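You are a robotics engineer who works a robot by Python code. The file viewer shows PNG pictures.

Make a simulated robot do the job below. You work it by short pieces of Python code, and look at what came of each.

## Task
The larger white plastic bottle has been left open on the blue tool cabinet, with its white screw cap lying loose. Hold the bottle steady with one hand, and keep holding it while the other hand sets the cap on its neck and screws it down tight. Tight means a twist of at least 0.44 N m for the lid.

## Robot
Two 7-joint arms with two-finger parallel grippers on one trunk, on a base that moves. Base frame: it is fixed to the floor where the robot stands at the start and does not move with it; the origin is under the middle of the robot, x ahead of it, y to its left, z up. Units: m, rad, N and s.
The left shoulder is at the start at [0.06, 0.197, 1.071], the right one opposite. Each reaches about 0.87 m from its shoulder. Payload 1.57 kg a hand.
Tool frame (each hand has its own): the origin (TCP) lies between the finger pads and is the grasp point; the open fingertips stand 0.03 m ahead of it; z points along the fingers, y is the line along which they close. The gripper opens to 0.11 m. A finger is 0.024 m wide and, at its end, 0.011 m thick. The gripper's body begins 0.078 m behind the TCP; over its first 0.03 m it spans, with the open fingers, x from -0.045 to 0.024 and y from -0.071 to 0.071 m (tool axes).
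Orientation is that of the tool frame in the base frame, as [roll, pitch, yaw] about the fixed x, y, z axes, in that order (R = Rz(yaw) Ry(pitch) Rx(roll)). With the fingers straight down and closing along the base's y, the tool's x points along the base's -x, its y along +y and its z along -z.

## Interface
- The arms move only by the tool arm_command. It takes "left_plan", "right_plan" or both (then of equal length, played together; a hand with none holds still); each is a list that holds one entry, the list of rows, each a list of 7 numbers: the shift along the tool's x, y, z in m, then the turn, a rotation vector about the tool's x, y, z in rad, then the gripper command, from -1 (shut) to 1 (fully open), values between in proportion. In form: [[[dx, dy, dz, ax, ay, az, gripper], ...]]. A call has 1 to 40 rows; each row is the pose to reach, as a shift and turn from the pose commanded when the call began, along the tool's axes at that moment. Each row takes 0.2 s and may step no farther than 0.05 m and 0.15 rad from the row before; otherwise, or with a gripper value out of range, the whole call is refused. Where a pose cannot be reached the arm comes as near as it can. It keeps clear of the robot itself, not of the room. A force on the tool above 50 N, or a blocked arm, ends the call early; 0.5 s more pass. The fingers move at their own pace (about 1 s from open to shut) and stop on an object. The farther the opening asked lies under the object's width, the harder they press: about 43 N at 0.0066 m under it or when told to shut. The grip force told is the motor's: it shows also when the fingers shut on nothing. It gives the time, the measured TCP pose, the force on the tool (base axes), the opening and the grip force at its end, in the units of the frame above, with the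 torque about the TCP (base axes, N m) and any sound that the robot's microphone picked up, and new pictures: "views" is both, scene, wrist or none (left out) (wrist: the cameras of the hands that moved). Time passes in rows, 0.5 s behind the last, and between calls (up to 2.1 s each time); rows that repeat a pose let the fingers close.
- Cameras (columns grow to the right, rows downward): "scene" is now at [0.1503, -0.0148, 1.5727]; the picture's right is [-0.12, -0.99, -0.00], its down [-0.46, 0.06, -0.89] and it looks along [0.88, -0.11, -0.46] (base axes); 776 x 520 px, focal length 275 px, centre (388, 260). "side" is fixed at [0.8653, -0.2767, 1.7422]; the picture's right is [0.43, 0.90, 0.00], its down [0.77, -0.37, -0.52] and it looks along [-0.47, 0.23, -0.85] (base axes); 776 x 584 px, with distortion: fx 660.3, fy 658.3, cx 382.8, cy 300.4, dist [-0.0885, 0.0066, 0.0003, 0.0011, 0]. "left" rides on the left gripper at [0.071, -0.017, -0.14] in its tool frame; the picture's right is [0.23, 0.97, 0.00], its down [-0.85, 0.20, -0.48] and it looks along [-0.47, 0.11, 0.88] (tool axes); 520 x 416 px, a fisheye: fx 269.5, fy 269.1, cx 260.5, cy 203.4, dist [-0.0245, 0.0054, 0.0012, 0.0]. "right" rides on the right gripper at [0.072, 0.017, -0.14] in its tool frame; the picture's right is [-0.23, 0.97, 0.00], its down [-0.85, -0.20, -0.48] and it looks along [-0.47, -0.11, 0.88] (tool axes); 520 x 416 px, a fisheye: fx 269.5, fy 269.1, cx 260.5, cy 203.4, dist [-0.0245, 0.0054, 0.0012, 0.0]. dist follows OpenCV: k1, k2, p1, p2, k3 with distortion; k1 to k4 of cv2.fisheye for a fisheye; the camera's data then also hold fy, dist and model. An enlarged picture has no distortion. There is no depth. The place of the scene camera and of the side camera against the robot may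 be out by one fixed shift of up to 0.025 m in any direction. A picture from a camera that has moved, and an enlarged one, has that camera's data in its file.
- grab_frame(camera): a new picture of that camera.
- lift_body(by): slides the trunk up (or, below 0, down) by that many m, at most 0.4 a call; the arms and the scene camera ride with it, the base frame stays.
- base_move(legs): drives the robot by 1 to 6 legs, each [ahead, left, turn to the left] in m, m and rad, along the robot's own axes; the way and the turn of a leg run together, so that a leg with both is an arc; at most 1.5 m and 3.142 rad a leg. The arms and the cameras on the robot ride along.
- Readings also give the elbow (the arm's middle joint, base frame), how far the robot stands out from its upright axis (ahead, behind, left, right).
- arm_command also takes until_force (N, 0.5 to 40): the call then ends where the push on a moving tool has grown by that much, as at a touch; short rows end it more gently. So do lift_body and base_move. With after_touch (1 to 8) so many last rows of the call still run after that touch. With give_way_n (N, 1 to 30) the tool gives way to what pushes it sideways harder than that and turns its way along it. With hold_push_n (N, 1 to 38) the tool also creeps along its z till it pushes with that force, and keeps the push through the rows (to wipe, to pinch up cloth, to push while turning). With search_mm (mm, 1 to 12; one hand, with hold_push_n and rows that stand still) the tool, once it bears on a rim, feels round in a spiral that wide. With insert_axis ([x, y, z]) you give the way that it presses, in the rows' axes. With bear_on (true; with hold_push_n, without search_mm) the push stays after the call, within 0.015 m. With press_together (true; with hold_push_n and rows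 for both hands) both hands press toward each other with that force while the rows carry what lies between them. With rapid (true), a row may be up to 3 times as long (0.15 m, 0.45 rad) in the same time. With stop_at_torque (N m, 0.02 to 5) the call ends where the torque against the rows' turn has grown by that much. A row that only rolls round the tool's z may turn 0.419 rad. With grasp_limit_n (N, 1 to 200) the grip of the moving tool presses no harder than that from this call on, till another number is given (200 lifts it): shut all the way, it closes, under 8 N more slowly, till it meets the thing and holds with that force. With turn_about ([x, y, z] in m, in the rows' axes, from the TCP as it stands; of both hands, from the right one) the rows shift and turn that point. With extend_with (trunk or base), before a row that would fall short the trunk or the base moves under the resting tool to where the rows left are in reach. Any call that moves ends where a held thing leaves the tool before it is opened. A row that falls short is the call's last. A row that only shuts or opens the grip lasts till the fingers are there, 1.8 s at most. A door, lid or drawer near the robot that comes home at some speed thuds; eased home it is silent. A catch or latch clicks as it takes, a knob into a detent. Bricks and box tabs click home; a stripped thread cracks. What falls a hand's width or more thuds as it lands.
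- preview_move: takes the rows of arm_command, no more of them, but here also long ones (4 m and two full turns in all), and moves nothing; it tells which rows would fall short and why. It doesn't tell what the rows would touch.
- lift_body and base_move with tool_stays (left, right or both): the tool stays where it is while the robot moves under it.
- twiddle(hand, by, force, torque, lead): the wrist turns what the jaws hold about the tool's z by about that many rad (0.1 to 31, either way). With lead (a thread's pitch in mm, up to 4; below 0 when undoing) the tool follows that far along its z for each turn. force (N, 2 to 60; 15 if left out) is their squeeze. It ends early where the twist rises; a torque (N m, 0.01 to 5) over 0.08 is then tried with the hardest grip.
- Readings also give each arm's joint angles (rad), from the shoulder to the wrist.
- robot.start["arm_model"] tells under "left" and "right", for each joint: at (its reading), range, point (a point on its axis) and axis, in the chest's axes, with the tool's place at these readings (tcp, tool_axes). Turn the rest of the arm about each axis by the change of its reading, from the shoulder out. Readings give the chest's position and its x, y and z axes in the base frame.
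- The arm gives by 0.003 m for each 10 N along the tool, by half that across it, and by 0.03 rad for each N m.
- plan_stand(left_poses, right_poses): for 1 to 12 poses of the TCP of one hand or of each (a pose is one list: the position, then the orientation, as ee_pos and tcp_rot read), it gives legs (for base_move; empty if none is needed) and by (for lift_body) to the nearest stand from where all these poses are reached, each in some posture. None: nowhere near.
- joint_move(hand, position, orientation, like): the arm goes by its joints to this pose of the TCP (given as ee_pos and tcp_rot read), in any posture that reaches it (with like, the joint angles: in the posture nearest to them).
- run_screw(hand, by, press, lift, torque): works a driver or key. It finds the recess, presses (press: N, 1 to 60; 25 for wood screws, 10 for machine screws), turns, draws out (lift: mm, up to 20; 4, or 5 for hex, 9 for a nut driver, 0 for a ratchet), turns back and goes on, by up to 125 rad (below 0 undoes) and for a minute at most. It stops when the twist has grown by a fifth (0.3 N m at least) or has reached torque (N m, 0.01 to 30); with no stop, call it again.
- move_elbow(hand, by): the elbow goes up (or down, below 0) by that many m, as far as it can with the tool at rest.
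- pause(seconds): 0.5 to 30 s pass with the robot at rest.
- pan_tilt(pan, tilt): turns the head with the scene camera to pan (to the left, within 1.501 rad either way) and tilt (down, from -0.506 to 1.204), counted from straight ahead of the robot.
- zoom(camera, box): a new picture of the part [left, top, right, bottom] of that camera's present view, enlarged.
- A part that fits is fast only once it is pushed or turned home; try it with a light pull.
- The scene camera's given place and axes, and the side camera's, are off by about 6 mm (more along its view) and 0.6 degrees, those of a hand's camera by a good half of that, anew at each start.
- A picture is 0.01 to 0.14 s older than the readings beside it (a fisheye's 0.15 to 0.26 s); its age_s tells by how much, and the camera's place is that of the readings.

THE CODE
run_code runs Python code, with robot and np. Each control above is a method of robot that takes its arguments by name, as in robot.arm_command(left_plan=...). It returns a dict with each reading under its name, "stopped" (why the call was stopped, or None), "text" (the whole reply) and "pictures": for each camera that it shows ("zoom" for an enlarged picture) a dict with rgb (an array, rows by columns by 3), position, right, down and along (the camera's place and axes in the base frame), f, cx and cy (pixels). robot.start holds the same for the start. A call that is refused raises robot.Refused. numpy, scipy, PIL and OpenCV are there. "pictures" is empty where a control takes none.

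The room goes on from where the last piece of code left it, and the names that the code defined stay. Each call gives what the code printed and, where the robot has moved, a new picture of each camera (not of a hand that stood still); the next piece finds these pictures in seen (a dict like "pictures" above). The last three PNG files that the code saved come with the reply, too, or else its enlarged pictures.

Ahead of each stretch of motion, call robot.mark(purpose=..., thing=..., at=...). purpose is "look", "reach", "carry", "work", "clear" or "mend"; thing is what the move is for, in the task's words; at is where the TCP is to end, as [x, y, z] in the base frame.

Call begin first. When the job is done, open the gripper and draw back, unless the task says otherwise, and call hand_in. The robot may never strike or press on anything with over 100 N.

Request:
begin()

```text
The code runs in /workdir/runs/start0.
time_s: 0.0
left_ee_pos: [0.4299, 0.1357, 1.2689]
left_tcp_rot: [-3.141, -0.003, -3.14]
left_force: [-0.5, -0.1, -0.7]
left_wrist_torque: [-0.01, 0.0, 0.01]
left_grip_width: 0.1101
left_grasp_force: 0.0
left_joint angles: [-0.122, 0.202, 0.056, 0.997, -0.012, 1.943, 0.173]
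left_elbow: [0.1543, 0.1828, 1.367]
right_ee_pos: [0.3639, -0.2651, 1.2939]
right_tcp_rot: [-3.141, -0.002, -3.141]
right_force: [0.2, -0.5, -0.3]
right_wrist_torque: [0.0, 0.0, -0.01]
right_grip_width: 0.11
right_grasp_force: 0.1
right_joint angles: [0.03, 0.019, -0.195, 1.133, 0.005, 1.99, -0.223]
right_elbow: [0.0983, -0.2058, 1.3813]
trunk travel left (down, up): [-0.566, 0.424]
robot x, y, heading: [0.0042, 0.0015, -0.0]
stands out: [0.475, 0.29, 0.272, 0.336]
chest position: [0.0015, 0.0003, 1.0703]
chest axes: [[1.0, 0.0, -0.0016], [0.0, 1.0, 0.0004], [0.0016, -0.0004, 1.0]]
head pan, tilt: [-0.12, 0.48]
at 0 s; pictures: scene, right, left, side
```

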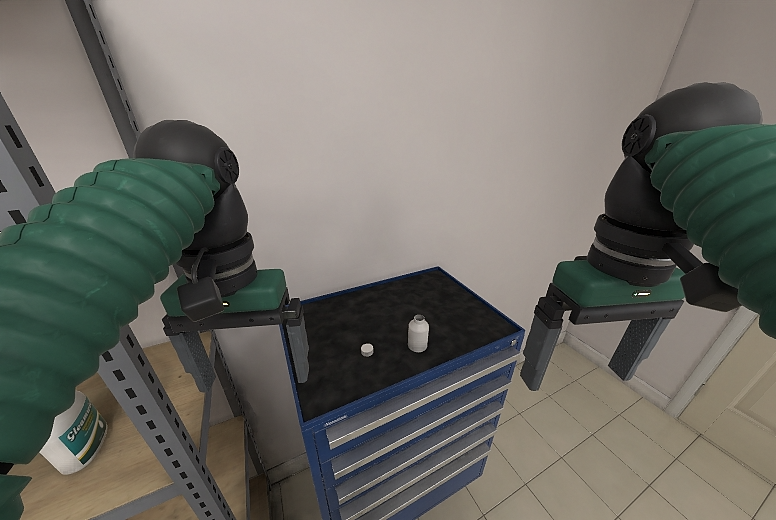

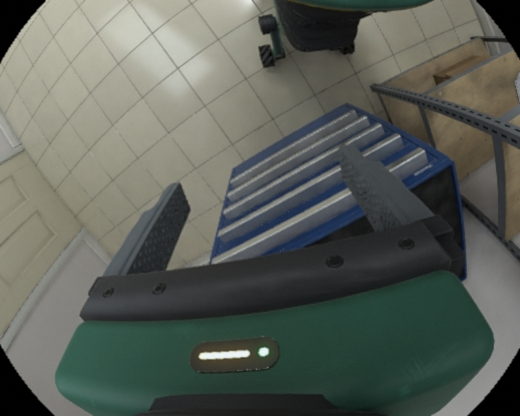

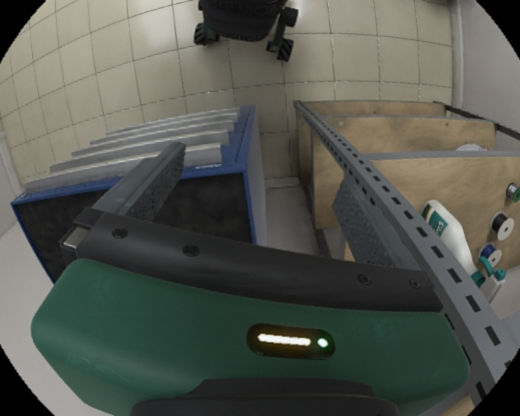

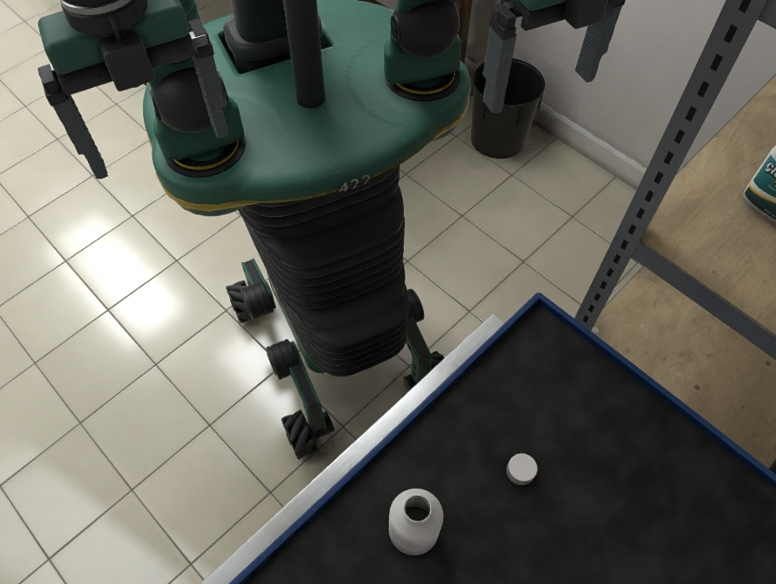

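```python
import pprint
s=robot.start
print(s.keys())
for k,v in s['pictures'].items():
    print(k,{a:b for a,b in v.items() if a!='rgb'})
pprint.pprint(s['arm_model'])
z1=robot.zoom(camera='scene',box=[345,295,445,370])
z2=robot.zoom(camera='side',box=[370,435,550,570])
z3=robot.zoom(camera='scene',box=[270,240,550,450])
for z in (z1,z2,z3):
    print({a:b for a,b in z['pictures']['zoom'].items() if a!='rgb'}, z['pictures']['zoom']['rgb'].shape)
```

```text
dict_keys(['stopped', 'text', 'time_s', 'left_ee_pos', 'left_tcp_rot', 'left_force', 'left_wrist_torque', 'left_grip_width', 'left_grasp_force', 'left_joint angles', 'left_elbow', 'right_ee_pos', 'right_tcp_rot', 'right_force', 'right_wrist_torque', 'right_grip_width', 'right_grasp_force', 'right_joint angles', 'right_elbow', 'trunk travel left (down, up)', 'robot x, y, heading', 'stands out', 'chest position', 'chest axes', 'head pan, tilt', 'pictures', 'arm_model'])
scene {'position': array([ 0.1503, -0.0148,  1.5727]), 'right': array([-1.195e-01, -9.928e-01, -2.000e-04]), 'down': array([-0.46  ,  0.0555, -0.8862]), 'along': array([ 0.8799, -0.1058, -0.4633]), 'f': 274.9, 'cx': 388.0, 'cy': 260.0, 'age_s': 0.035}
right {'position': array([ 0.2929, -0.2492,  1.4339]), 'right': array([2.272e-01, 9.738e-01, 8.000e-04]), 'down': array([ 0.8552, -0.2   ,  0.4781]), 'along': array([ 0.4658, -0.108 , -0.8783]), 'f': 269.5, 'cx': 260.5, 'cy': 203.4, 'fy': 269.1, 'dist': array([-0.0245,  0.0054,  0.0012,  0.    ]), 'model': 'fisheye', 'age_s': 0.237}
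left {'position': array([0.3575, 0.1179, 1.4075]), 'right': array([-2.27e-01,  9.74e-01,  2.00e-04]), 'down': array([0.8554, 0.1991, 0.4782]), 'along': array([ 0.4656,  0.1088, -0.8782]), 'f': 269.5, 'cx': 260.5, 'cy': 203.4, 'fy': 269.1, 'dist': array([-0.0245,  0.0054,  0.0012,  0.    ]), 'model': 'fisheye', 'age_s': 0.217}
side {'position': array([ 0.8653, -0.2767,  1.7422]), 'right': array([0.4312, 0.9023, 0.    ]), 'down': array([ 0.7688, -0.3674, -0.5234]), 'along': array([-0.4723,  0.2257, -0.8521]), 'f': 660.3, 'cx': 382.8, 'cy': 300.4, 'fy': 658.3, 'dist': array([-0.0885,  0.0066,  0.0003,  0.0011,  0.    ]), 'model': 'radial', 'age_s': 0.047}
{'left': {'at': [-0.1227,
                 0.20193,
                 0.05637,
                 0.99711,
                 -0.01222,
                 1.94238,
                 0.17331],
          'axis': [[-0.0016, 0.0004, 1.0],
                   [0.1223, 0.9925, -0.0002],
                   [-0.1975, 0.0242, -0.98],
                   [0.1769, 0.9842, -0.0114],
                   [-0.917, 0.1606, -0.3651],
                   [0.1725, 0.985, -0.0001],
                   [-0.0021, 0.0004, 1.0]],
          'point': [[0.0585, 0.1976, -0.099],
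                    [0.0583, 0.1976, 0.001],
                    [0.0767, 0.1953, 0.0923],
                    [0.1539, 0.1838, 0.2983],
                    [0.232, 0.1706, 0.3675],
                    [0.4249, 0.1368, 0.4443],
                    [0.4251, 0.1368, 0.3743]],
          'range': [[-2.25147, 2.25147],
                    [-0.31416, 2.70526],
                    [-2.56563, 2.56563],
                    [0.03491, 2.56563],
                    [-2.86234, 2.86234],
                    [-2.00713, 2.00713],
                    [-3.00197, 3.00197]],
          'slides': [False, False, False, False, False, False, False],
          'tcp': [0.4254, 0.1367, 0.2013],
          'tool_axes': [[-1.0, 0.0, -0.0021],
                        [0.0, 1.0, -0.0004],
                        [0.0021, -0.0004, -1.0]]},
 'right': {'at': [0.02985,
                  0.01902,
                  -0.196,
                  1.13359,
                  0.00436,
                  1.98898,
                  -0.22393],
           'axis': [[0.0016, -0.0004, -1.0],
                    [0.0299, 0.9996, -0.0003],
                    [0.0174, -0.0002, 0.9998],
                    [0.2238, 0.9746, -0.0037],
                    [0.8902, -0.2029, 0.408],
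                    [0.2221, 0.975, 0.0003],
                    [0.0021, -0.0002, -1.0]],
           'point': [[0.0585, -0.1968, -0.0989],
                     [0.0583, -0.1968, 0.0011],
                     [0.0599, -0.1968, 0.0943],
                     [0.0983, -0.2048, 0.3111],
                     [0.1723, -0.2215, 0.3839],
                     [0.3596, -0.2642, 0.4697],
                     [0.3598, -0.2642, 0.3997]],
           'range': [[-2.25147, 2.25147],
                     [-0.31416, 2.70526],
                     [-2.56563, 2.56563],
                     [0.03491, 2.56563],
                     [-2.86234, 2.86234],
                     [-2.00713, 2.00713],
                     [-3.00197, 3.00197]],
           'slides': [False, False, False, False, False, False, False],
           'tcp': [0.3601, -0.2642, 0.2267],
           'tool_axes': [[-1.0, 0.0001, -0.0021],
                         [0.0001, 1.0, -0.0002],
                         [0.0021, -0.0002, -1.0]]}}
{'position': array([ 0.1503, -0.0148,  1.5727]), 'right': array([-1.195e-01, -9.928e-01, -2.000e-04]), 'down': array([-0.46  ,  0.0555, -0.8862]), 'along': array([ 0.8799, -0.1058, -0.4633]), 'f': 1905.9, 'cx': 339.5, 'cy': -242.7, 'age_s': 0.035} (520, 776, 3)
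{'position': array([ 0.8653, -0.2767,  1.7422]), 'right': array([0.4312, 0.9023, 0.    ]), 'down': array([ 0.7688, -0.3674, -0.5234]), 'along': array([-0.4723,  0.2257, -0.8521]), 'f': 2743.1, 'cx': 61.1, 'cy': -562.9, 'age_s': 0.047} (584, 776, 3)
{'position': array([ 0.1503, -0.0148,  1.5727]), 'right': array([-1.195e-01, -9.928e-01, -2.000e-04]), 'down': array([-0.46  ,  0.0555, -0.8862]), 'along': array([ 0.8799, -0.1058, -0.4633]), 'f': 680.7, 'cx': 333.5, 'cy': 49.5, 'age_s': 0.035} (520, 776, 3)
at 0 s; pictures: 002_zoom.png, 003_zoom.png, 004_zoom.png
```

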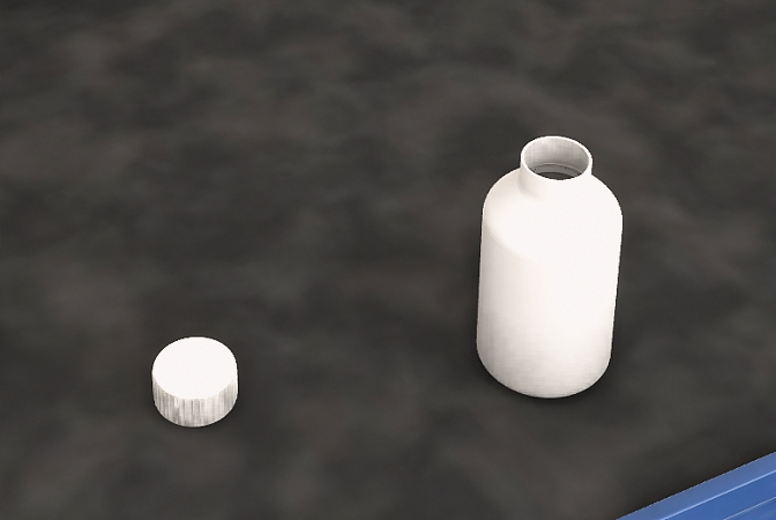

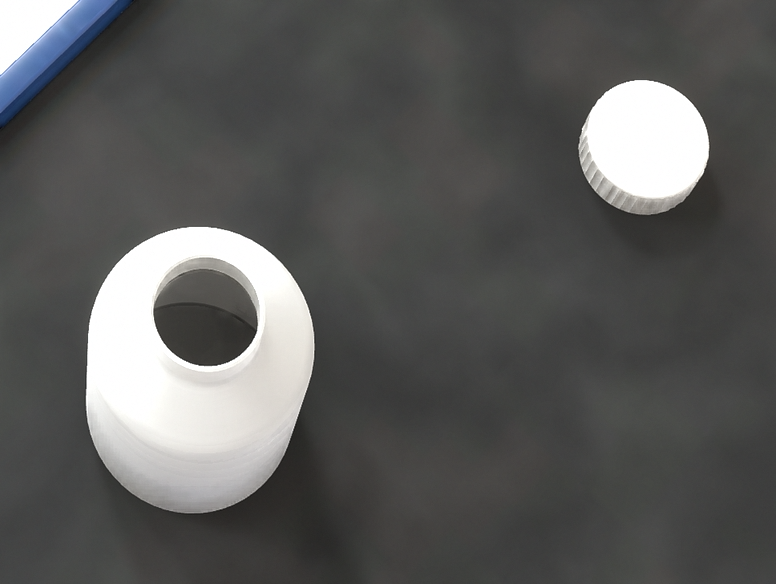

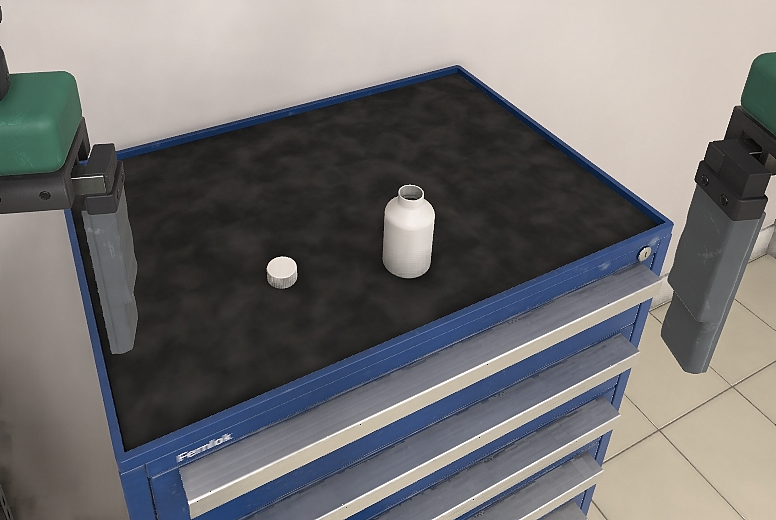

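```python
import cv2
from scipy.spatial.transform import Rotation as Rot
from scipy.optimize import least_squares
from PIL import Image, ImageDraw
np.set_printoptions(precision=4,suppress=True)
def Rm(c): 
    return np.array([c['right'],c['down'],c['along']]).T
def ray(c,u,v):
    K=np.array([[c['f'],0,c['cx']],[0,c.get('fy',c['f']),c['cy']],[0,0,1.]])
    p=np.array([[[u,v]]],float)
    if c.get('model')=='fisheye': x,y=cv2.fisheye.undistortPoints(p,K,np.array(c['dist'],float)).ravel()
    elif 'dist' in c: x,y=cv2.undistortPoints(p,K,np.array(c['dist'],float)).ravel()
    else: x,y=(u-c['cx'])/c['f'],(v-c['cy'])/c['f']
    d=Rm(c)@np.array([x,y,1]); return np.array(c['position']),d/np.linalg.norm(d)
def proj(c,P):
    P=np.atleast_2d(P).astype(float); X=(P-c['position'])@Rm(c)
    K=np.array([[c['f'],0,c['cx']],[0,c.get('fy',c['f']),c['cy']],[0,0,1.]])
    if c.get('model')=='fisheye': return cv2.fisheye.projectPoints(X[None],np.zeros(3),np.zeros(3),K,np.array(c['dist'],float))[0].reshape(-1,2)
    return cv2.projectPoints(X,np.zeros(3),np.zeros(3),K,np.array(c.get('dist',np.zeros(5)),float))[0].reshape(-1,2)
def tri(*rs):
    A=np.zeros((3,3));b=np.zeros(3)
    for o,d in rs:
        M=np.eye(3)-np.outer(d,d);A+=M;b+=M@o
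    p=np.linalg.solve(A,b)
    return p,[float(np.linalg.norm(np.cross(p-o,d))) for o,d in rs]
def onz(r,z): o,d=r; return o+d*(z-o[2])/d[2]
Z1,Z2,Z3=[z['pictures']['zoom'] for z in (z1,z2,z3)]
S=s['pictures']
print('neck',tri(ray(Z1,556,157.5),ray(Z2,208.5,314)))
print('cap top',tri(ray(Z1,194.5,368),ray(Z2,647,140)))
print('corner FL',tri(ray(Z3,120,461),ray(S['side'],538,293)),tri(ray(Z3,120,461),ray(S['side'],538,293),ray(S['left'],248,168),ray(S['right'],453,162)))
print('corner FR',tri(ray(Z3,672,222),ray(S['left'],12,203)))
```

```text
neck (array([ 0.7337, -0.1733,  1.0799]), [0.001636053804611575, 0.0016360538046116008])
cap top (array([ 0.7263, -0.027 ,  0.9909]), [0.002653740984671799, 0.0026537409846717867])
corner FL (array([0.5257, 0.1233, 0.984 ]), [0.002904785101414861, 0.002904785101414953]) (array([0.5261, 0.1276, 0.979 ]), [0.00354668569239669, 0.00554374296972785, 0.007883229587544609, 0.0039770947071164076])
corner FR (array([ 0.784 , -0.5456,  0.9384]), [0.010948714059206398, 0.010948714059206643])
at 0 s; pictures: none, as the robot has not moved
```

```python
def wid(c,u1,v1,u2,v2,P):
    d=(np.array(P)-c['position'])@c['along']
    return np.hypot(u2-u1,v2-v1)*d/c['f']
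print('neck',wid(Z1,520,155,593,160,[0.7337,-0.1733,1.08]),wid(Z2,151,314,266,314,[0.7337,-0.1733,1.08]))
print('cap',wid(Z1,152,368,238,368,[0.7263,-0.027,0.991]),wid(Z2,584,140,709,140,[0.7263,-0.027,0.991]))
print('body',wid(Z1,480,270,618,280,[0.7337,-0.1733,1.02]),wid(Z2,88,340,315,345,[0.7337,-0.1733,1.05]))
for z in (0.975,0.98):
    print([onz(ray(Z3,*p),z) for p in [(120,461),(672,222),(458,66)]])
    print([onz(ray(S['side'],*p),z) for p in [(538,293),(230,583),(775,473)]])
def circ(c,r,z,n=60):
    t=np.linspace(0,2*np.pi,n); return np.c_[c[0]+r*np.cos(t),c[1]+r*np.sin(t),np.full(n,z)]
def overlay(c,curves,fn,sc=1):
    im=Image.fromarray(c['rgb']); im=im.resize((im.width*sc,im.height*sc),Image.LANCZOS); d=ImageDraw.Draw(im)
    for P in curves:
        p=(proj(c,P)+0.5)*sc-0.5
        d.line([tuple(q) for q in p],fill=(255,0,0),width=1)
    im.save(fn)
B=[0.7337,-0.1733];C=[0.7263,-0.027]
cur=[circ(B,0.0144,1.08),circ(B,0.029,0.975),circ(B,0.029,1.05),circ(C,0.0175,0.991),circ(C,0.0175,0.975)]
overlay(Z1,cur,'a.png');overlay(Z2,cur,'b.png')
```

```text
neck 0.029115262915561352 0.027239822901097294
cap 0.03508834158140511 0.03472825042834749
body 0.05707318059892525 0.055898013866586695
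[array([0.5328, 0.1283, 0.975 ]), array([ 0.7618, -0.5234,  0.975 ]), array([ 1.1944, -0.3674,  0.975 ])]
[array([0.5215, 0.1248, 0.975 ]), array([ 0.6972, -0.3825,  0.975 ]), array([0.8675, 0.2493, 0.975 ])]
[array([0.5296, 0.1271, 0.98  ]), array([ 0.7567, -0.5192,  0.98  ]), array([ 1.1856, -0.3645,  0.98  ])]
[array([0.5237, 0.1222, 0.98  ]), array([ 0.6983, -0.3818,  0.98  ]), array([0.8674, 0.2459, 0.98  ])]
at 0 s; pictures: a.png, b.png
```

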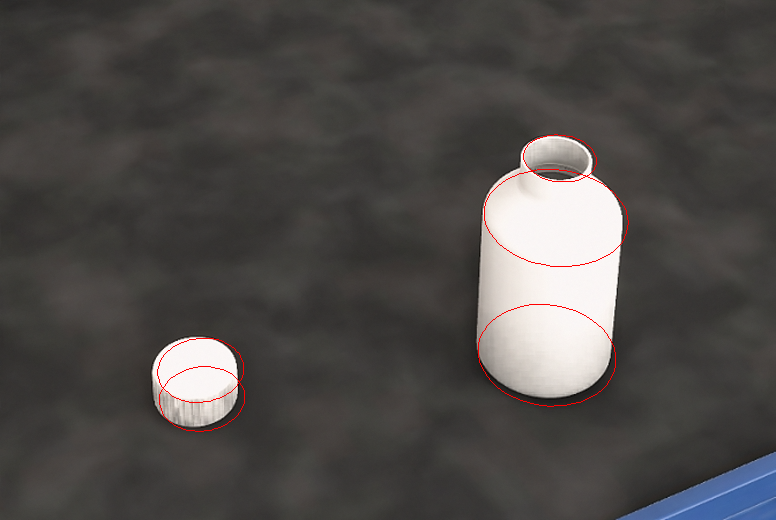

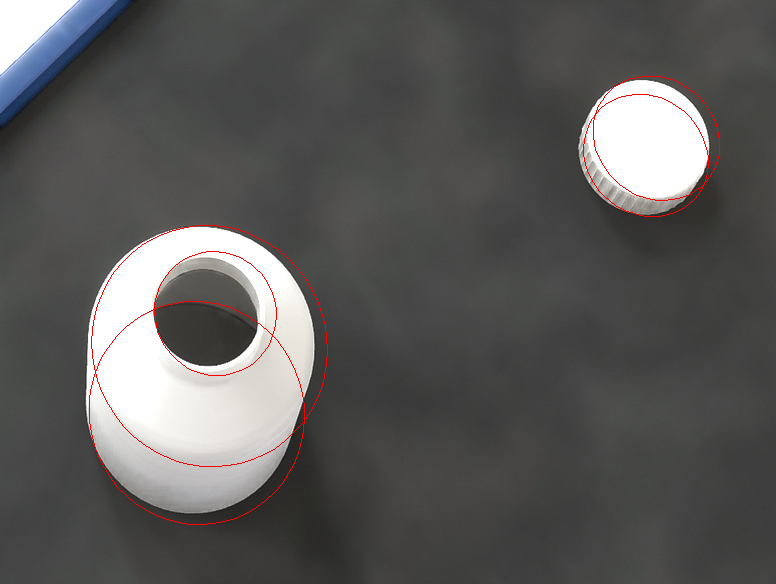

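```python
def pose(r,h): return np.array(r[h+'_ee_pos']),Rot.from_euler('xyz',r[h+'_tcp_rot']).as_matrix()
def tips(r,h):
    p,R=pose(r,h);w=r[h+'_grip_width']/2
    return [p+np.array([[-.012,sg*w,.03],[.012,sg*w,.03],[.012,sg*(w+.011),.03],[-.012,sg*(w+.011),.03],[-.012,sg*w,.03],[-.012,sg*w,-.03],[.012,sg*w,-.03],[.012,sg*w,.03]])@R.T for sg in (1,-1)]
T=tips(s,'left')+tips(s,'right')
a=robot.zoom(camera='side',box=[50,50,260,200])['pictures']['zoom']
b=robot.zoom(camera='side',box=[450,0,640,140])['pictures']['zoom']
c=robot.zoom(camera='scene',box=[170,300,330,410])['pictures']['zoom']
d=robot.zoom(camera='scene',box=[505,300,665,410])['pictures']['zoom']
ims=[]
for q in (a,b,c,d):
    overlay(q,T,'t.png'); ims.append(np.array(Image.open('t.png')))
Image.fromarray(np.vstack([np.hstack(ims[:2]),np.hstack(ims[2:])])).save('t.png')
print('wheels',[onz(ray(S['side'],*p),0.05) for p in [(305,432),(425,372),(245,300)]])
print('post',onz(ray(S['left'],297,103),0),onz(ray(S['right'],374,88),0))
print('handle',onz(ray(S['side'],493,315),0.93),onz(ray(S['side'],203,580),0.93))
```

```text
wheels [array([ 0.2131, -0.1971,  0.05  ]), array([0.1933, 0.1764, 0.05  ]), array([-0.2536, -0.2037,  0.05  ])]
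post [0.4822 0.342  0.    ] [0.4901 0.3476 0.    ]
handle [0.505  0.0697 0.93  ] [ 0.671  -0.4166  0.93  ]
at 0 s; pictures: t.png
```

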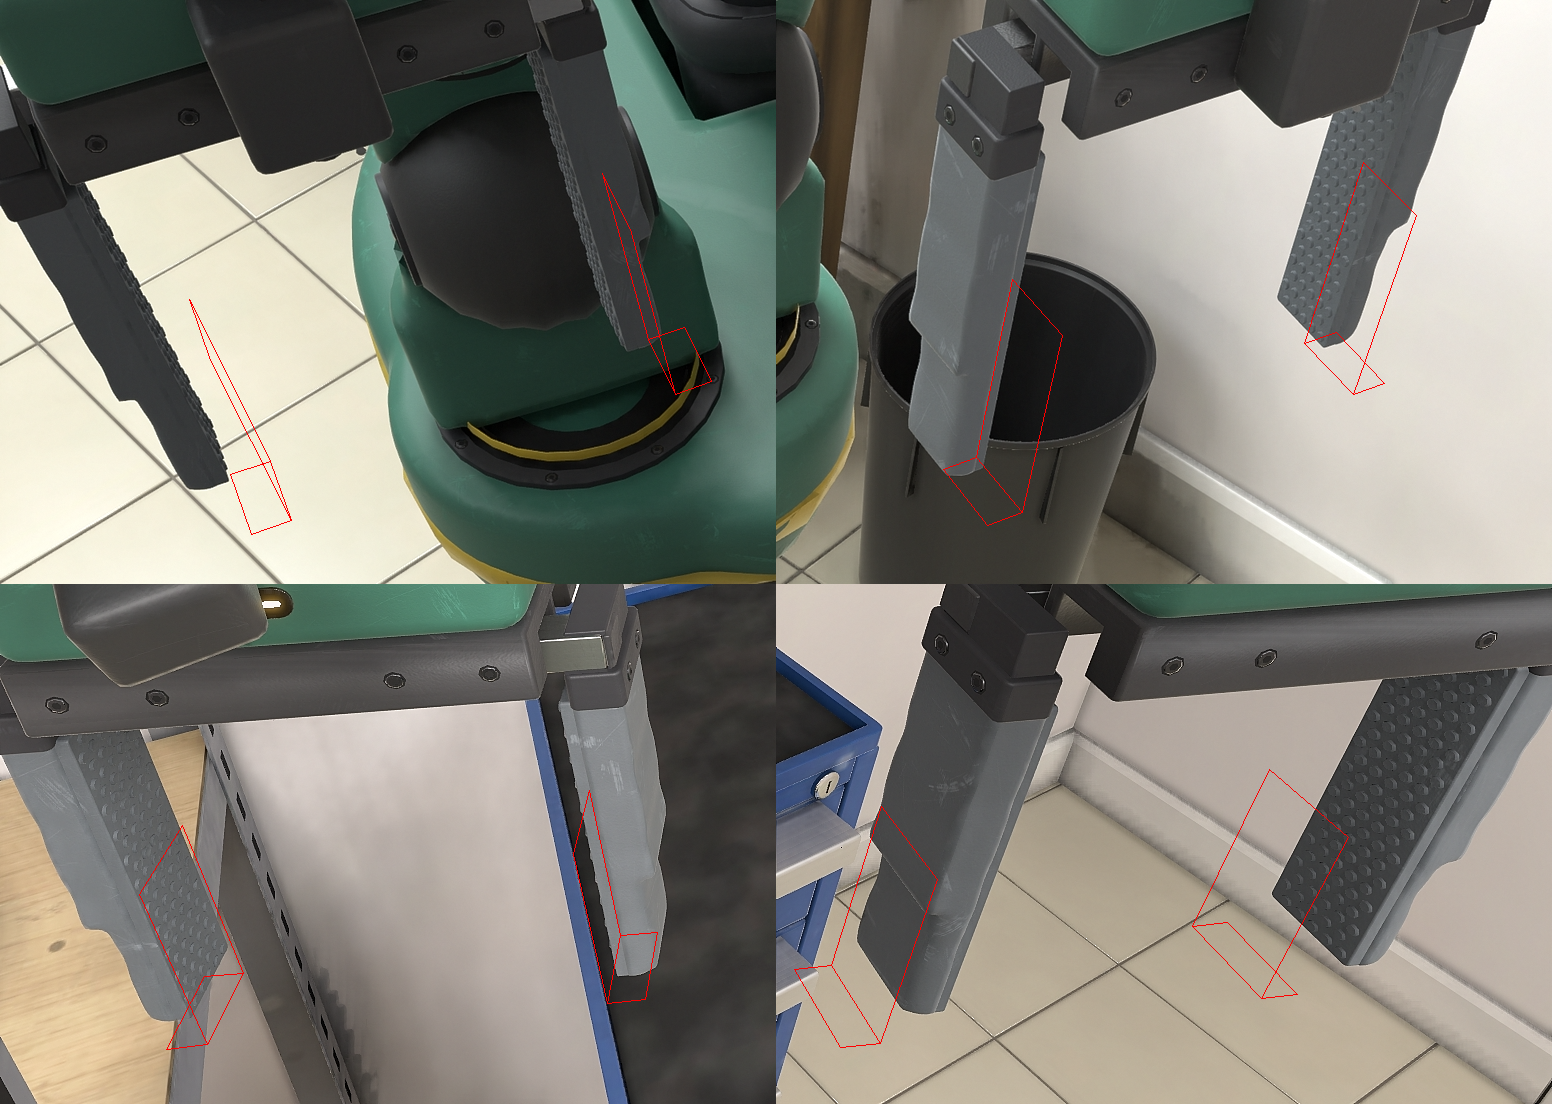

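```python
def corner(r,h,sx,sy):
    p,R=pose(r,h); return p+R@np.array([sx*.012,sy*r[h+'_grip_width']/2,.03])
obs={'side':[(a,'right',-1,-1,229,481),(a,'right',-1,1,622,348),(b,'left',-1,-1,984-776,466),(b,'left',-1,1,1322-776,346),(b,'left',1,1,1277-776,298)],
'scene':[(c,'left',-1,1,228,946-584),(c,'left',1,1,188,1017-584),(c,'left',1,-1,616,975-584),(d,'right',-1,-1,1272-776,895-584),(d,'right',1,-1,1342-776,963-584),(d,'right',1,1,945-776,1010-584)]}
sh={}
for k,o in obs.items():
    f=lambda x:np.concatenate([proj(q,corner(s,h,sx,sy)-x)[0]-[u,v] for q,h,sx,sy,u,v in o])
    r_=least_squares(f,np.zeros(3)); sh[k]=r_.x; print(k,r_.x,r_.fun)
def fix(c,k): c=dict(c); c['position']=c['position']+sh[k]; return c
print('neck',tri(ray(fix(Z1,'scene'),556,157.5),ray(fix(Z2,'side'),208.5,314)))
print('cap top',tri(ray(fix(Z1,'scene'),194.5,368),ray(fix(Z2,'side'),647,140)))
print('corner',tri(ray(fix(Z3,'scene'),120,461),ray(fix(S['side'],'side'),538,293)),tri(ray(S['left'],248,168),ray(S['right'],453,162)))
AM=s['arm_model']
def fk(h,q):
    m=AM[h];R=np.eye(3);t=np.zeros(3);pts=[]
    for i in range(7):
        ax=np.array(m['axis'][i]);ax=ax/np.linalg.norm(ax);p=np.array(m['point'][i])
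        pts.append(R@p+t)
        Ri=Rot.from_rotvec(ax*(q[i]-m['at'][i])).as_matrix()
        t=R@(p-Ri@p)+t;R=R@Ri
    return R@np.array(m['tcp'])+t,R@np.array(m['tool_axes']).T,np.array(pts)
def ik(h,p,R,q0,w=0.003):
    rg=np.array(AM[h]['range'])
    def f(q):
        a,b,_=fk(h,q); return np.r_[a-p,0.3*Rot.from_matrix(b.T@R).as_rotvec(),w*(q-q0)]
    r=least_squares(f,np.clip(q0,rg[:,0]+.01,rg[:,1]-.01),bounds=(rg[:,0],rg[:,1])); return r.x,np.linalg.norm(r.fun[:6])
def Rz(a): return Rot.from_euler('z',a).as_matrix()
def Rdown(yaw): return Rz(yaw)@np.diag([-1.,1,-1])
def Rside(az,pit):
    z=np.array([np.cos(az)*np.cos(pit),np.sin(az)*np.cos(pit),-np.sin(pit)]);y=np.array([-np.sin(az),np.cos(az),0])
    return np.array([np.cross(y,z),y,z]).T
print(Rside(0,0))
```

```text
side [ 0.007   0.0101 -0.0149] [-0.3182 -2.7924 -0.0957  2.6969  1.6428  0.3665  1.2801  1.673  -2.593
 -1.8723]
scene [ 0.0093  0.0061 -0.0234] [ 1.0704 -3.1602  2.8271 -0.2849 -4.8338 -0.9805 -3.4307 -2.4026  3.253
  3.7954  0.7493  2.4044]
neck (array([ 0.7392, -0.1643,  1.0604]), [0.00023600921533536572, 0.00023600921533531533])
cap top (array([ 0.7321, -0.0183,  0.9725]), [2.0164362820416935e-05, 2.016436282037162e-05])
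corner (array([0.5319, 0.1307, 0.9677]), [0.000187570302479263, 0.00018757030247922805]) (array([0.5313, 0.1346, 0.9672]), [0.0038887397262879963, 0.0038887397262881572])
[[-0. -0.  1.]
 [ 0.  1.  0.]
 [-1.  0. -0.]]
at 0 s; pictures: none, as the robot has not moved
```

```python
def Rside(az,pit):
    z=np.array([np.cos(az)*np.cos(pit),np.sin(az)*np.cos(pit),-np.sin(pit)]);y=np.array([np.sin(az),-np.cos(az),0])
    return np.array([np.cross(y,z),y,z]).T
B=np.array([0.7392,-0.1643]);C=np.array([0.7321,-0.0183]);ZT=0.957
hd=np.radians(19)
def track(h,q,p1,R1,n=15):
    p0,R0,_=fk(h,q);rv=Rot.from_matrix(R0.T@R1).as_rotvec();e=0;mg=9;rg=np.array(AM[h]['range'])
    for t in np.linspace(0,1,n+1)[1:]:
        q,er=ik(h,p0+(p1-p0)*t,R0@Rot.from_rotvec(rv*t).as_matrix(),q);e=max(e,er)
    return q,e
for by in (0.0,0.05):
  for az in (45,60,75):
    bl=np.array([0.52,by,0.999-1.07]);R=Rside(np.radians(az),np.radians(18))
    q,e=track('right',np.array(AM['right']['at']),bl-0.09*R[:,2],R)
    q2,e2=track('right',q,bl,R,4)
    print(by,az,q,round(e,4),q2,round(e2,4),fk('right',q2)[2][[3,5]].ravel())
  q,e=track('left',np.array(AM['left']['at']),np.array([0.561,by+.14,0.99-1.07]),Rdown(1.9))
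  q2,e2=track('left',q,np.array([0.52,by,1.11-1.07]),Rdown(1.9))
  print(' L',q,e,q2,e2)
eul=lambda R:list(Rot.from_matrix(R).as_euler('xyz'))
print(robot.plan_stand(left_poses=[[*C,0.99]+eul(Rdown(hd+1.9)),[*B,1.11]+eul(Rdown(hd+1.9)),[*B,1.08]+eul(Rdown(hd))],right_poses=[[*B,0.999]+eul(Rside(hd+1.05,0.314))])['text'])
```

```text
0.0 45 [-0.0263  0.1673 -0.1477  2.5656  2.0751  1.0455  0.3926] 0.0025 [-0.1593  0.3837 -0.0519  2.3665  2.3328  0.9773  0.3109] 0.0 [ 0.2054 -0.1748  0.2761  0.3565 -0.1634  0.0041]
0.0 60 [ 0.0665  0.3275 -0.2004  2.3133  1.6748  1.2236  0.5412] 0.0 [-0.0709  0.4719 -0.0909  2.194   1.9011  1.0942  0.4917] 0.0 [ 0.2304 -0.1877  0.262   0.4044 -0.2001  0.0041]
0.0 75 [ 0.1128  0.5086 -0.1993  1.9939  1.4182  1.4129  0.656 ] 0.0 [-0.0214  0.5868 -0.1052  1.967   1.583   1.2515  0.6266] 0.0 [ 0.2594 -0.1961  0.2406  0.4601 -0.2232  0.0041]
 L [-0.2537  0.606  -0.2164  1.333   0.1305  1.2181  1.9292] 1.0154496437538594e-05 [-0.5047  0.5571 -0.1808  1.0188  0.0954  1.5747  2.2509] 5.842352829153188e-06
0.05 45 [-0.1438  0.1647 -0.053   2.5656  2.2957  0.9617  0.3299] 0.003 [-0.2607  0.4009  0.0129  2.3313  2.5097  0.907   0.2468] 0.0 [ 0.2065 -0.1566  0.2735  0.3565 -0.1134  0.0041]
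0.05 60 [-0.0287  0.3057 -0.1291  2.3445  1.8139  1.1261  0.5174] 0.0 [-0.1625  0.4764 -0.0324  2.182   2.031   1.0075  0.4626] 0.0 [ 0.2298 -0.1697  0.2612  0.4044 -0.1501  0.0041]
0.05 75 [ 0.0322  0.4804 -0.1438  2.0382  1.5022  1.3125  0.6573] 0.0 [-0.1008  0.5845 -0.0511  1.9678  1.6698  1.1573  0.6263] 0.0 [ 0.2581 -0.1783  0.2409  0.4601 -0.1732  0.0041]
 L [-0.1718  0.5968 -0.2402  1.3516  0.1428  1.2117  1.821 ] 1.02482487336679e-05 [-0.4348  0.4841 -0.2028  1.1369  0.094   1.531   2.1507] 3.9814642180110135e-06
legs: [[0.3, -0.225, 0.0]]
by: 0.0
at 0 s; pictures: scene, side
```

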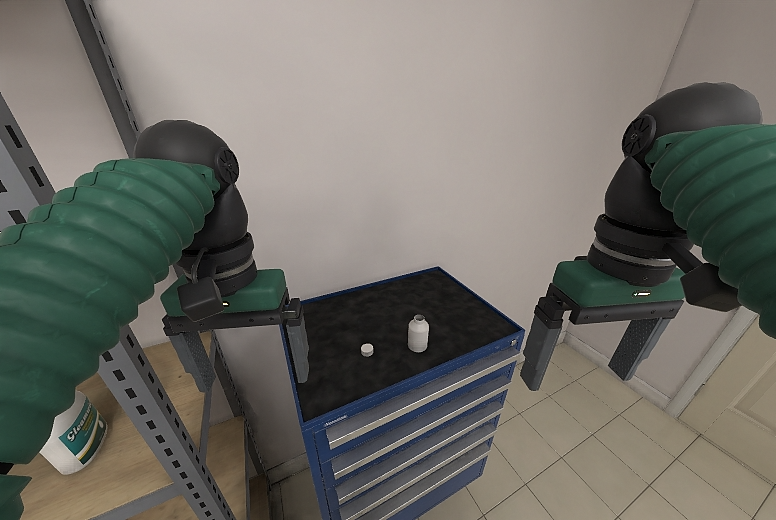

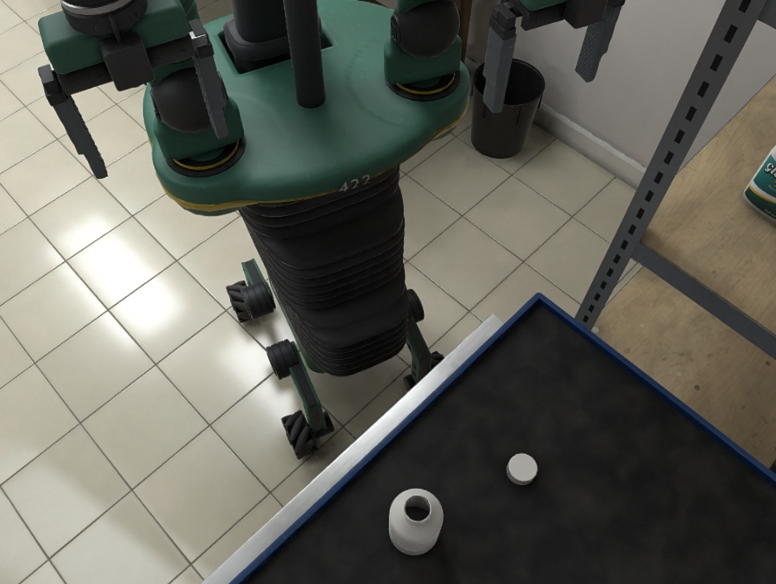

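```python
tgt=B-0.52*np.array([np.cos(hd),np.sin(hd)])
x0=np.array(s['robot x, y, heading'][:2])
V=np.array([[np.sin(hd),-(1-np.cos(hd))],[1-np.cos(hd),np.sin(hd)]])/hd
leg=np.linalg.solve(V,tgt-x0);print(tgt,leg)
at=np.r_[tgt,0]+Rz(hd)@(np.array(s['right_ee_pos'])-np.r_[x0,0])
robot.mark(purpose='reach',thing='larger white plastic bottle',at=at.tolist())
r=robot.base_move(legs=[[float(leg[0]),float(leg[1]),float(hd)]])
print(r['text'])
```

```text
[ 0.2475 -0.3336] [ 0.1855 -0.3724]
time_s: 3.2
left_ee_pos: [0.6004, -0.068, 1.2692]
left_tcp_rot: [3.14, -0.002, -2.808]
left_force: [0.0, 0.0, 0.1]
left_wrist_torque: [-0.01, 0.0, -0.02]
left_grip_width: 0.1101
left_grasp_force: 0.1
left_joint angles: [-0.124, 0.202, 0.058, 0.997, -0.012, 1.943, 0.175]
left_elbow: [0.3279, -0.1111, 1.3683]
right_ee_pos: [0.6696, -0.4686, 1.294]
right_tcp_rot: [3.139, -0.002, -2.808]
right_force: [-1.1, -0.1, 0.2]
right_wrist_torque: [0.0, -0.01, -0.01]
right_grip_width: 0.11
right_grasp_force: 0.1
right_joint angles: [0.031, 0.019, -0.197, 1.133, 0.005, 1.99, -0.225]
right_elbow: [0.3999, -0.4994, 1.3799]
trunk travel left (down, up): [-0.566, 0.424]
robot x, y, heading: [0.2387, -0.3373, 0.331]
stands out: [0.474, 0.326, 0.299, 0.337]
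chest position: [0.2408, -0.3368, 1.0689]
chest axes: [[0.945, 0.327, -0.0014], [-0.327, 0.945, 0.0005], [0.0015, 0.0, 1.0]]
head pan, tilt: [-0.12, 0.48]
at 3 s; pictures: scene, right, left, side
```

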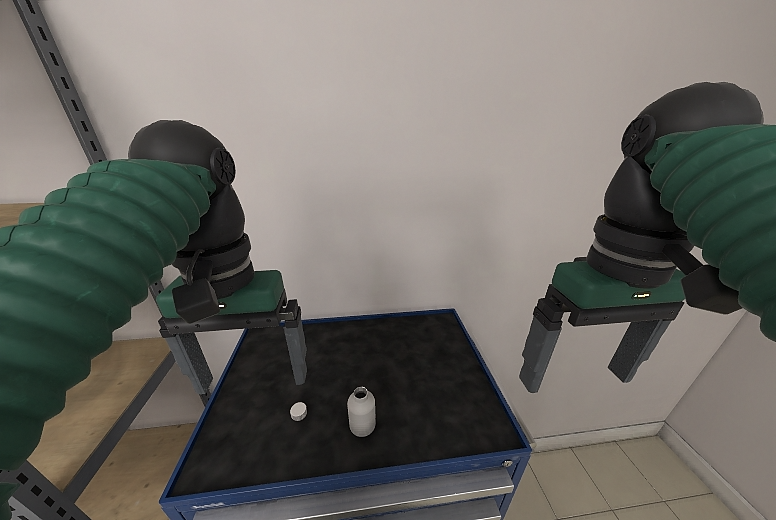

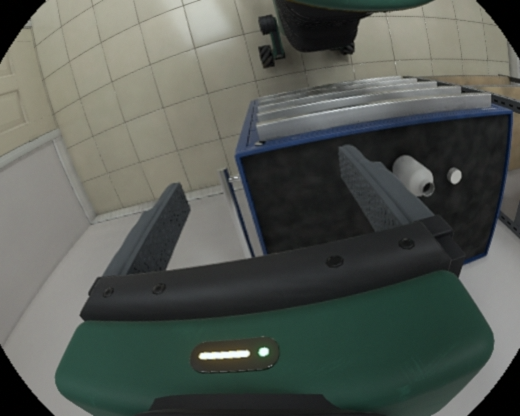

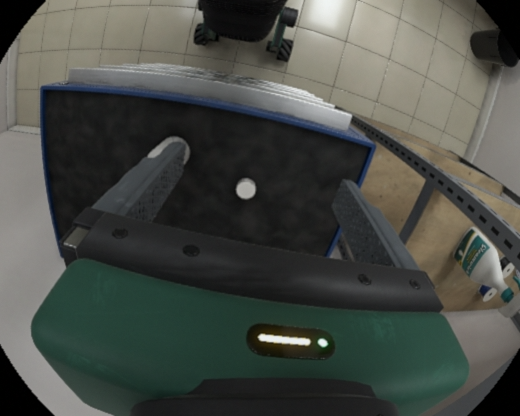

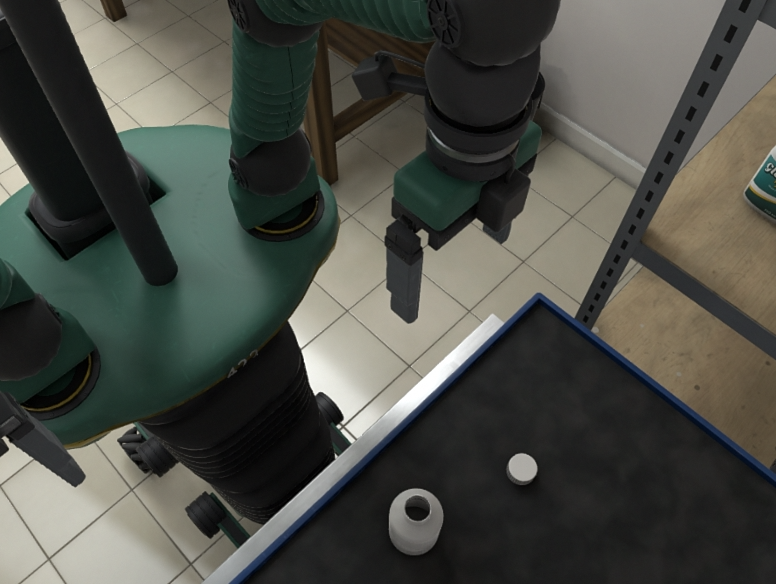

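```python
S1=dict(seen); r1=r
def zm(cam,box): return robot.zoom(camera=cam,box=[int(x) for x in box])['pictures']['zoom']
def zat(cam,P,half,c=None):
    c=c or seen[cam]
    if cam in sh: c=fix(c,cam)
    u,v=proj(c,P)[0]; q=zm(cam,[u-half*1.25,v-half,u+half*1.25,v+half])
    return fix(q,cam) if cam in sh else q
def model(B=B,C=C,ZT=ZT): return [circ(B,0.0138,ZT+0.1034),circ(B,0.028,ZT+0.003),circ(B,0.028,ZT+.073),circ(C,0.017,ZT+.0155),circ(C,0.017,ZT)]
def sheet(cs,curves,fn='t.png'):
    ims=[]
    for q in cs:
        overlay(q,curves,'/tmp/t.png'); ims.append(Image.open('/tmp/t.png').copy())
    W=max(i.width for i in ims);H=max(i.height for i in ims)
    o=Image.new('RGB',(W*min(2,len(ims)),H*((len(ims)+1)//2)))
    for k,i in enumerate(ims): o.paste(i,(W*(k%2),H*(k//2)))
    o.save(fn)
L1=zat('left',[*C,0.97],35);R1=zm('right',[380,140,470,212]);Sc1=zat('scene',[*(B+C)/2,1.0],45)
sheet([L1,R1,Sc1],model())
def rows(p0,R0,poses):
    return [[list(map(float,np.r_[R0.T@(p-p0),Rot.from_matrix(R0.T@R).as_rotvec(),g])) for p,R,g in poses]]
def gcmd(w): return w/0.055-1
def path(p0,R0,p1,R1,n,g0,g1,via=None,ease=0.5):
    rv=Rot.from_matrix(R0.T@R1).as_rotvec();out=[]
    for t in np.linspace(0,1,n+1)[1:]:
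        u=(1-ease)*t+ease*(3*t*t-2*t**3)
        p=p0+(p1-p0)*u if via is None else (1-u)**2*p0+2*u*(1-u)*np.array(via)+u*u*p1
        out.append((p,R0@Rot.from_rotvec(rv*u).as_matrix(),g0+(g1-g0)*u))
    return out
RB=Rside(hd+np.radians(65),np.radians(18)); RC=Rdown(hd+2.1)
pB=np.r_[B,ZT+0.042]
pl,Rl=pose(r,'left');pr,Rr=pose(r,'right')
preB=pB-0.085*RB[:,2]; preC=np.r_[C,ZT+0.03+0.055]
n=22
PL=path(pl,Rl,preC,RC,n,gcmd(0.06),gcmd(0.06),via=np.r_[C,1.22])
PR=path(pr,Rr,preB,RB,n,1,1,via=preB-0.12*RB[:,2]+[0,0,0.04])
print(robot.preview_move(left_plan=rows(pl,Rl,PL),right_plan=rows(pr,Rr,PR))['text'])
```

```text
every row is in reach
at 3 s; pictures: scene, side, t.png, t.png
```

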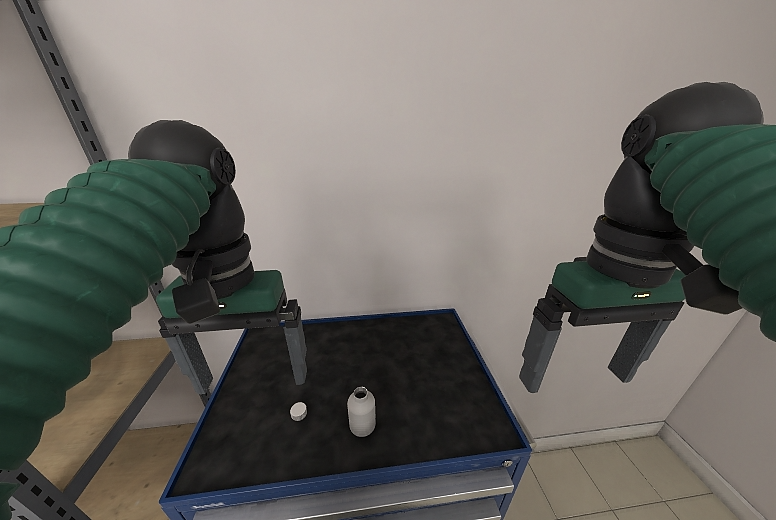

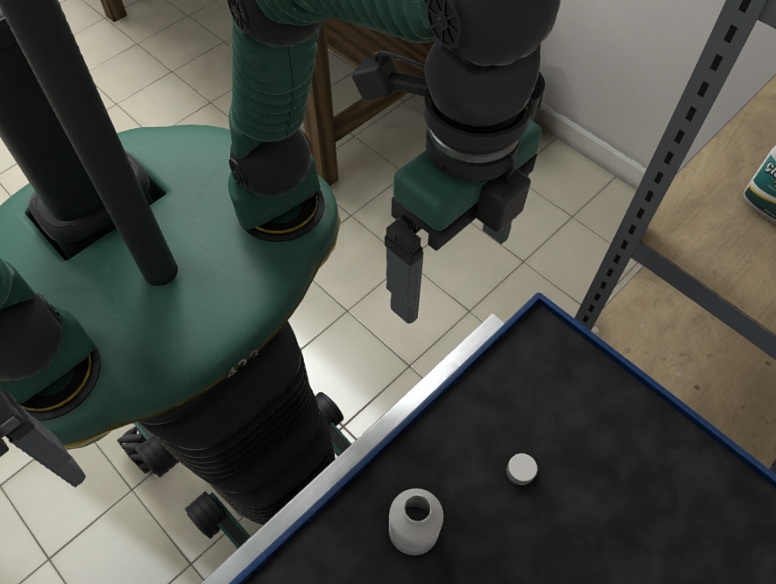

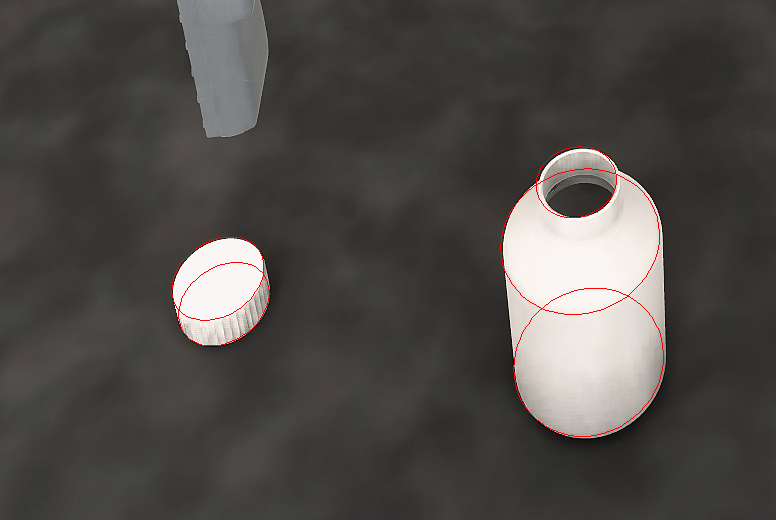

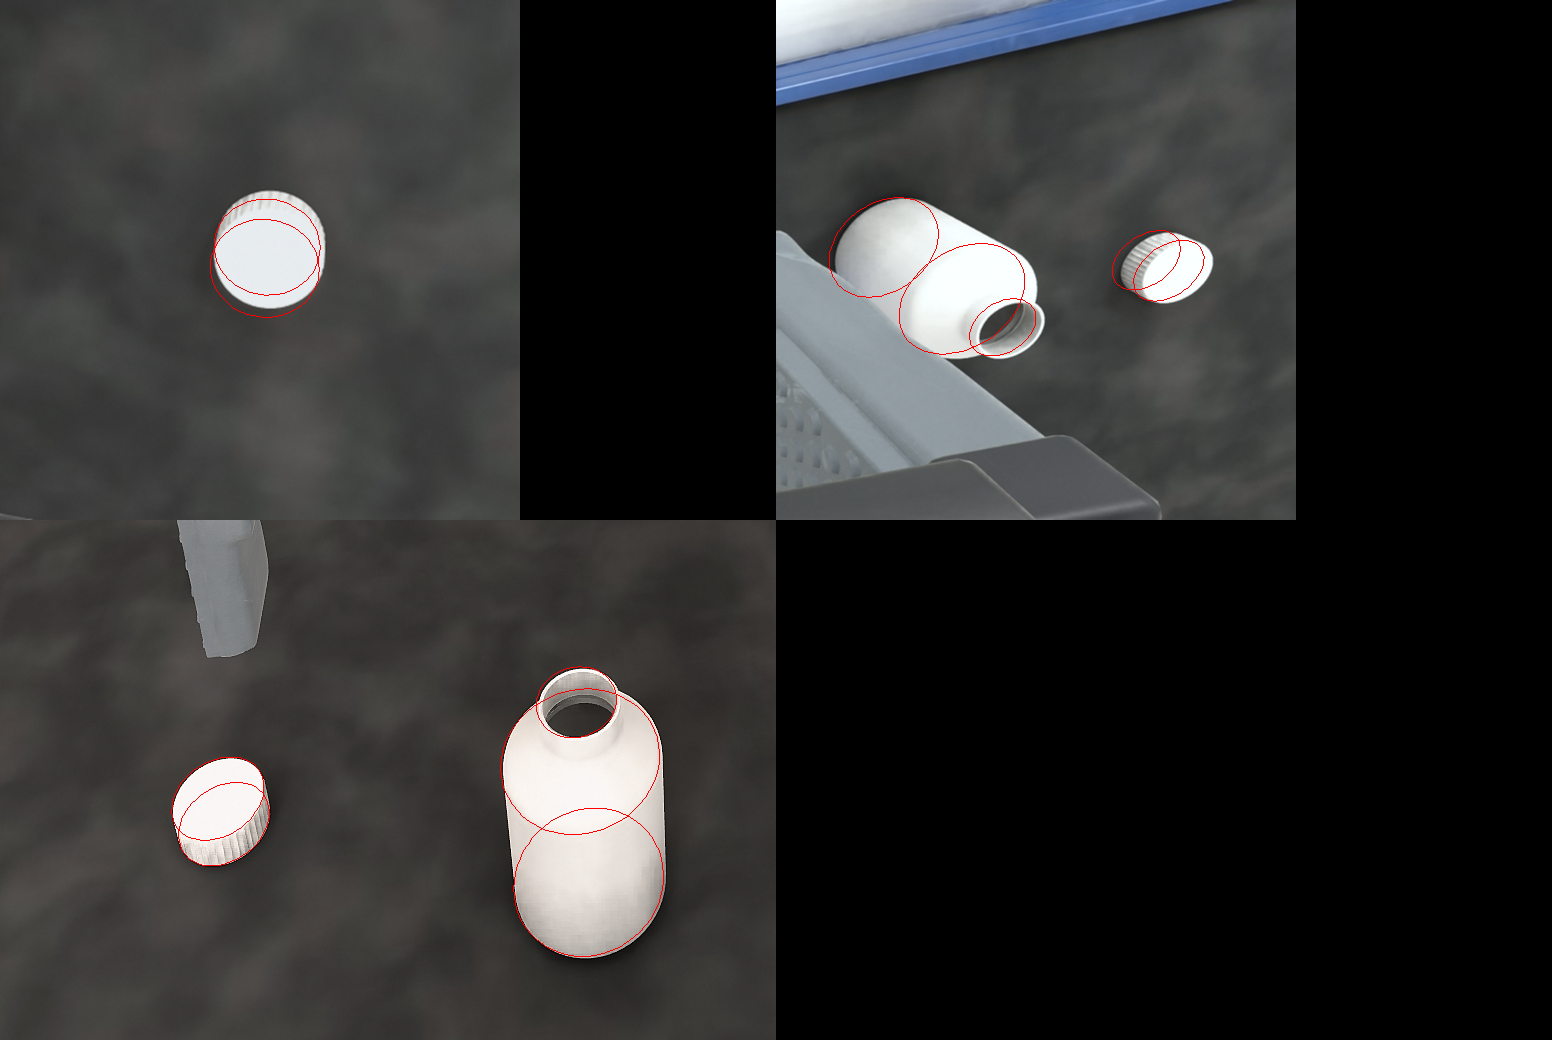

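```python
hp=np.array([[x,y,z] for x,z in((-.012,.03),(.012,.03),(-.045,-.078),(.024,-.078),(.09,-.14),(-.05,-.24)) for y in(-.075,0,.075)])
allp=np.vstack([p+hp@R.T for p,R,g in PR])
print(allp[:,2].min(),np.linalg.norm(allp[:,:2]-B,axis=1).min())
assert allp[:,2].min()>0.99 and np.linalg.norm(allp[:,:2]-B,axis=1).min()>0.04
robot.mark(purpose='reach',thing='larger white plastic bottle',at=pB.tolist())
r=robot.arm_command(left_plan=rows(pl,Rl,PL),right_plan=rows(pr,Rr,PR))
print(r['text']);print(preB,eul(RB),preC,eul(RC))
```

```text
1.00458325649508 0.04859990446373408
time_s: 8.9
left_ee_pos: [0.7318, -0.0196, 1.0426]
left_tcp_rot: [-3.141, 0.003, -0.712]
left_force: [0.3, -0.1, 0.8]
left_wrist_torque: [-0.01, -0.01, 0.01]
left_grip_width: 0.0603
left_grasp_force: 0.1
left_joint angles: [-0.284, 0.588, -0.283, 1.185, 0.157, 1.386, 2.119]
left_elbow: [0.4291, -0.1121, 1.3111]
right_ee_pos: [0.7302, -0.2447, 1.027]
right_tcp_rot: [-3.133, -1.26, 1.458]
right_force: [0.0, 0.5, 0.3]
right_wrist_torque: [-0.04, -0.02, -0.01]
right_grip_width: 0.11
right_grasp_force: 0.0
right_joint angles: [0.112, 0.386, -0.159, 2.194, 1.58, 1.264, 0.599]
right_elbow: [0.5078, -0.4758, 1.3462]
left joints allow a turn about the tool's z of: [5.585, -1.047]
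right joints allow a turn about the tool's z of: [2.269, -3.491]
trunk travel left (down, up): [-0.566, 0.424]
robot x, y, heading: [0.2386, -0.3371, 0.331]
stands out: [0.642, 0.325, 0.299, 0.339]
chest position: [0.2412, -0.3361, 1.0698]
chest axes: [[0.945, 0.327, -0.0022], [-0.327, 0.945, 0.0005], [0.0022, 0.0003, 1.0]]
head pan, tilt: [-0.12, 0.48]
[ 0.7307 -0.2447  1.0253] [np.float64(-3.1415926535897927), np.float64(-1.2566370614359172), np.float64(1.4660765716752366)] [ 0.7321 -0.0183  1.042 ] [np.float64(3.141592653589793), np.float64(0.0), np.float64(-0.7099800957108704)]
at 9 s; pictures: scene, right, left, side
```

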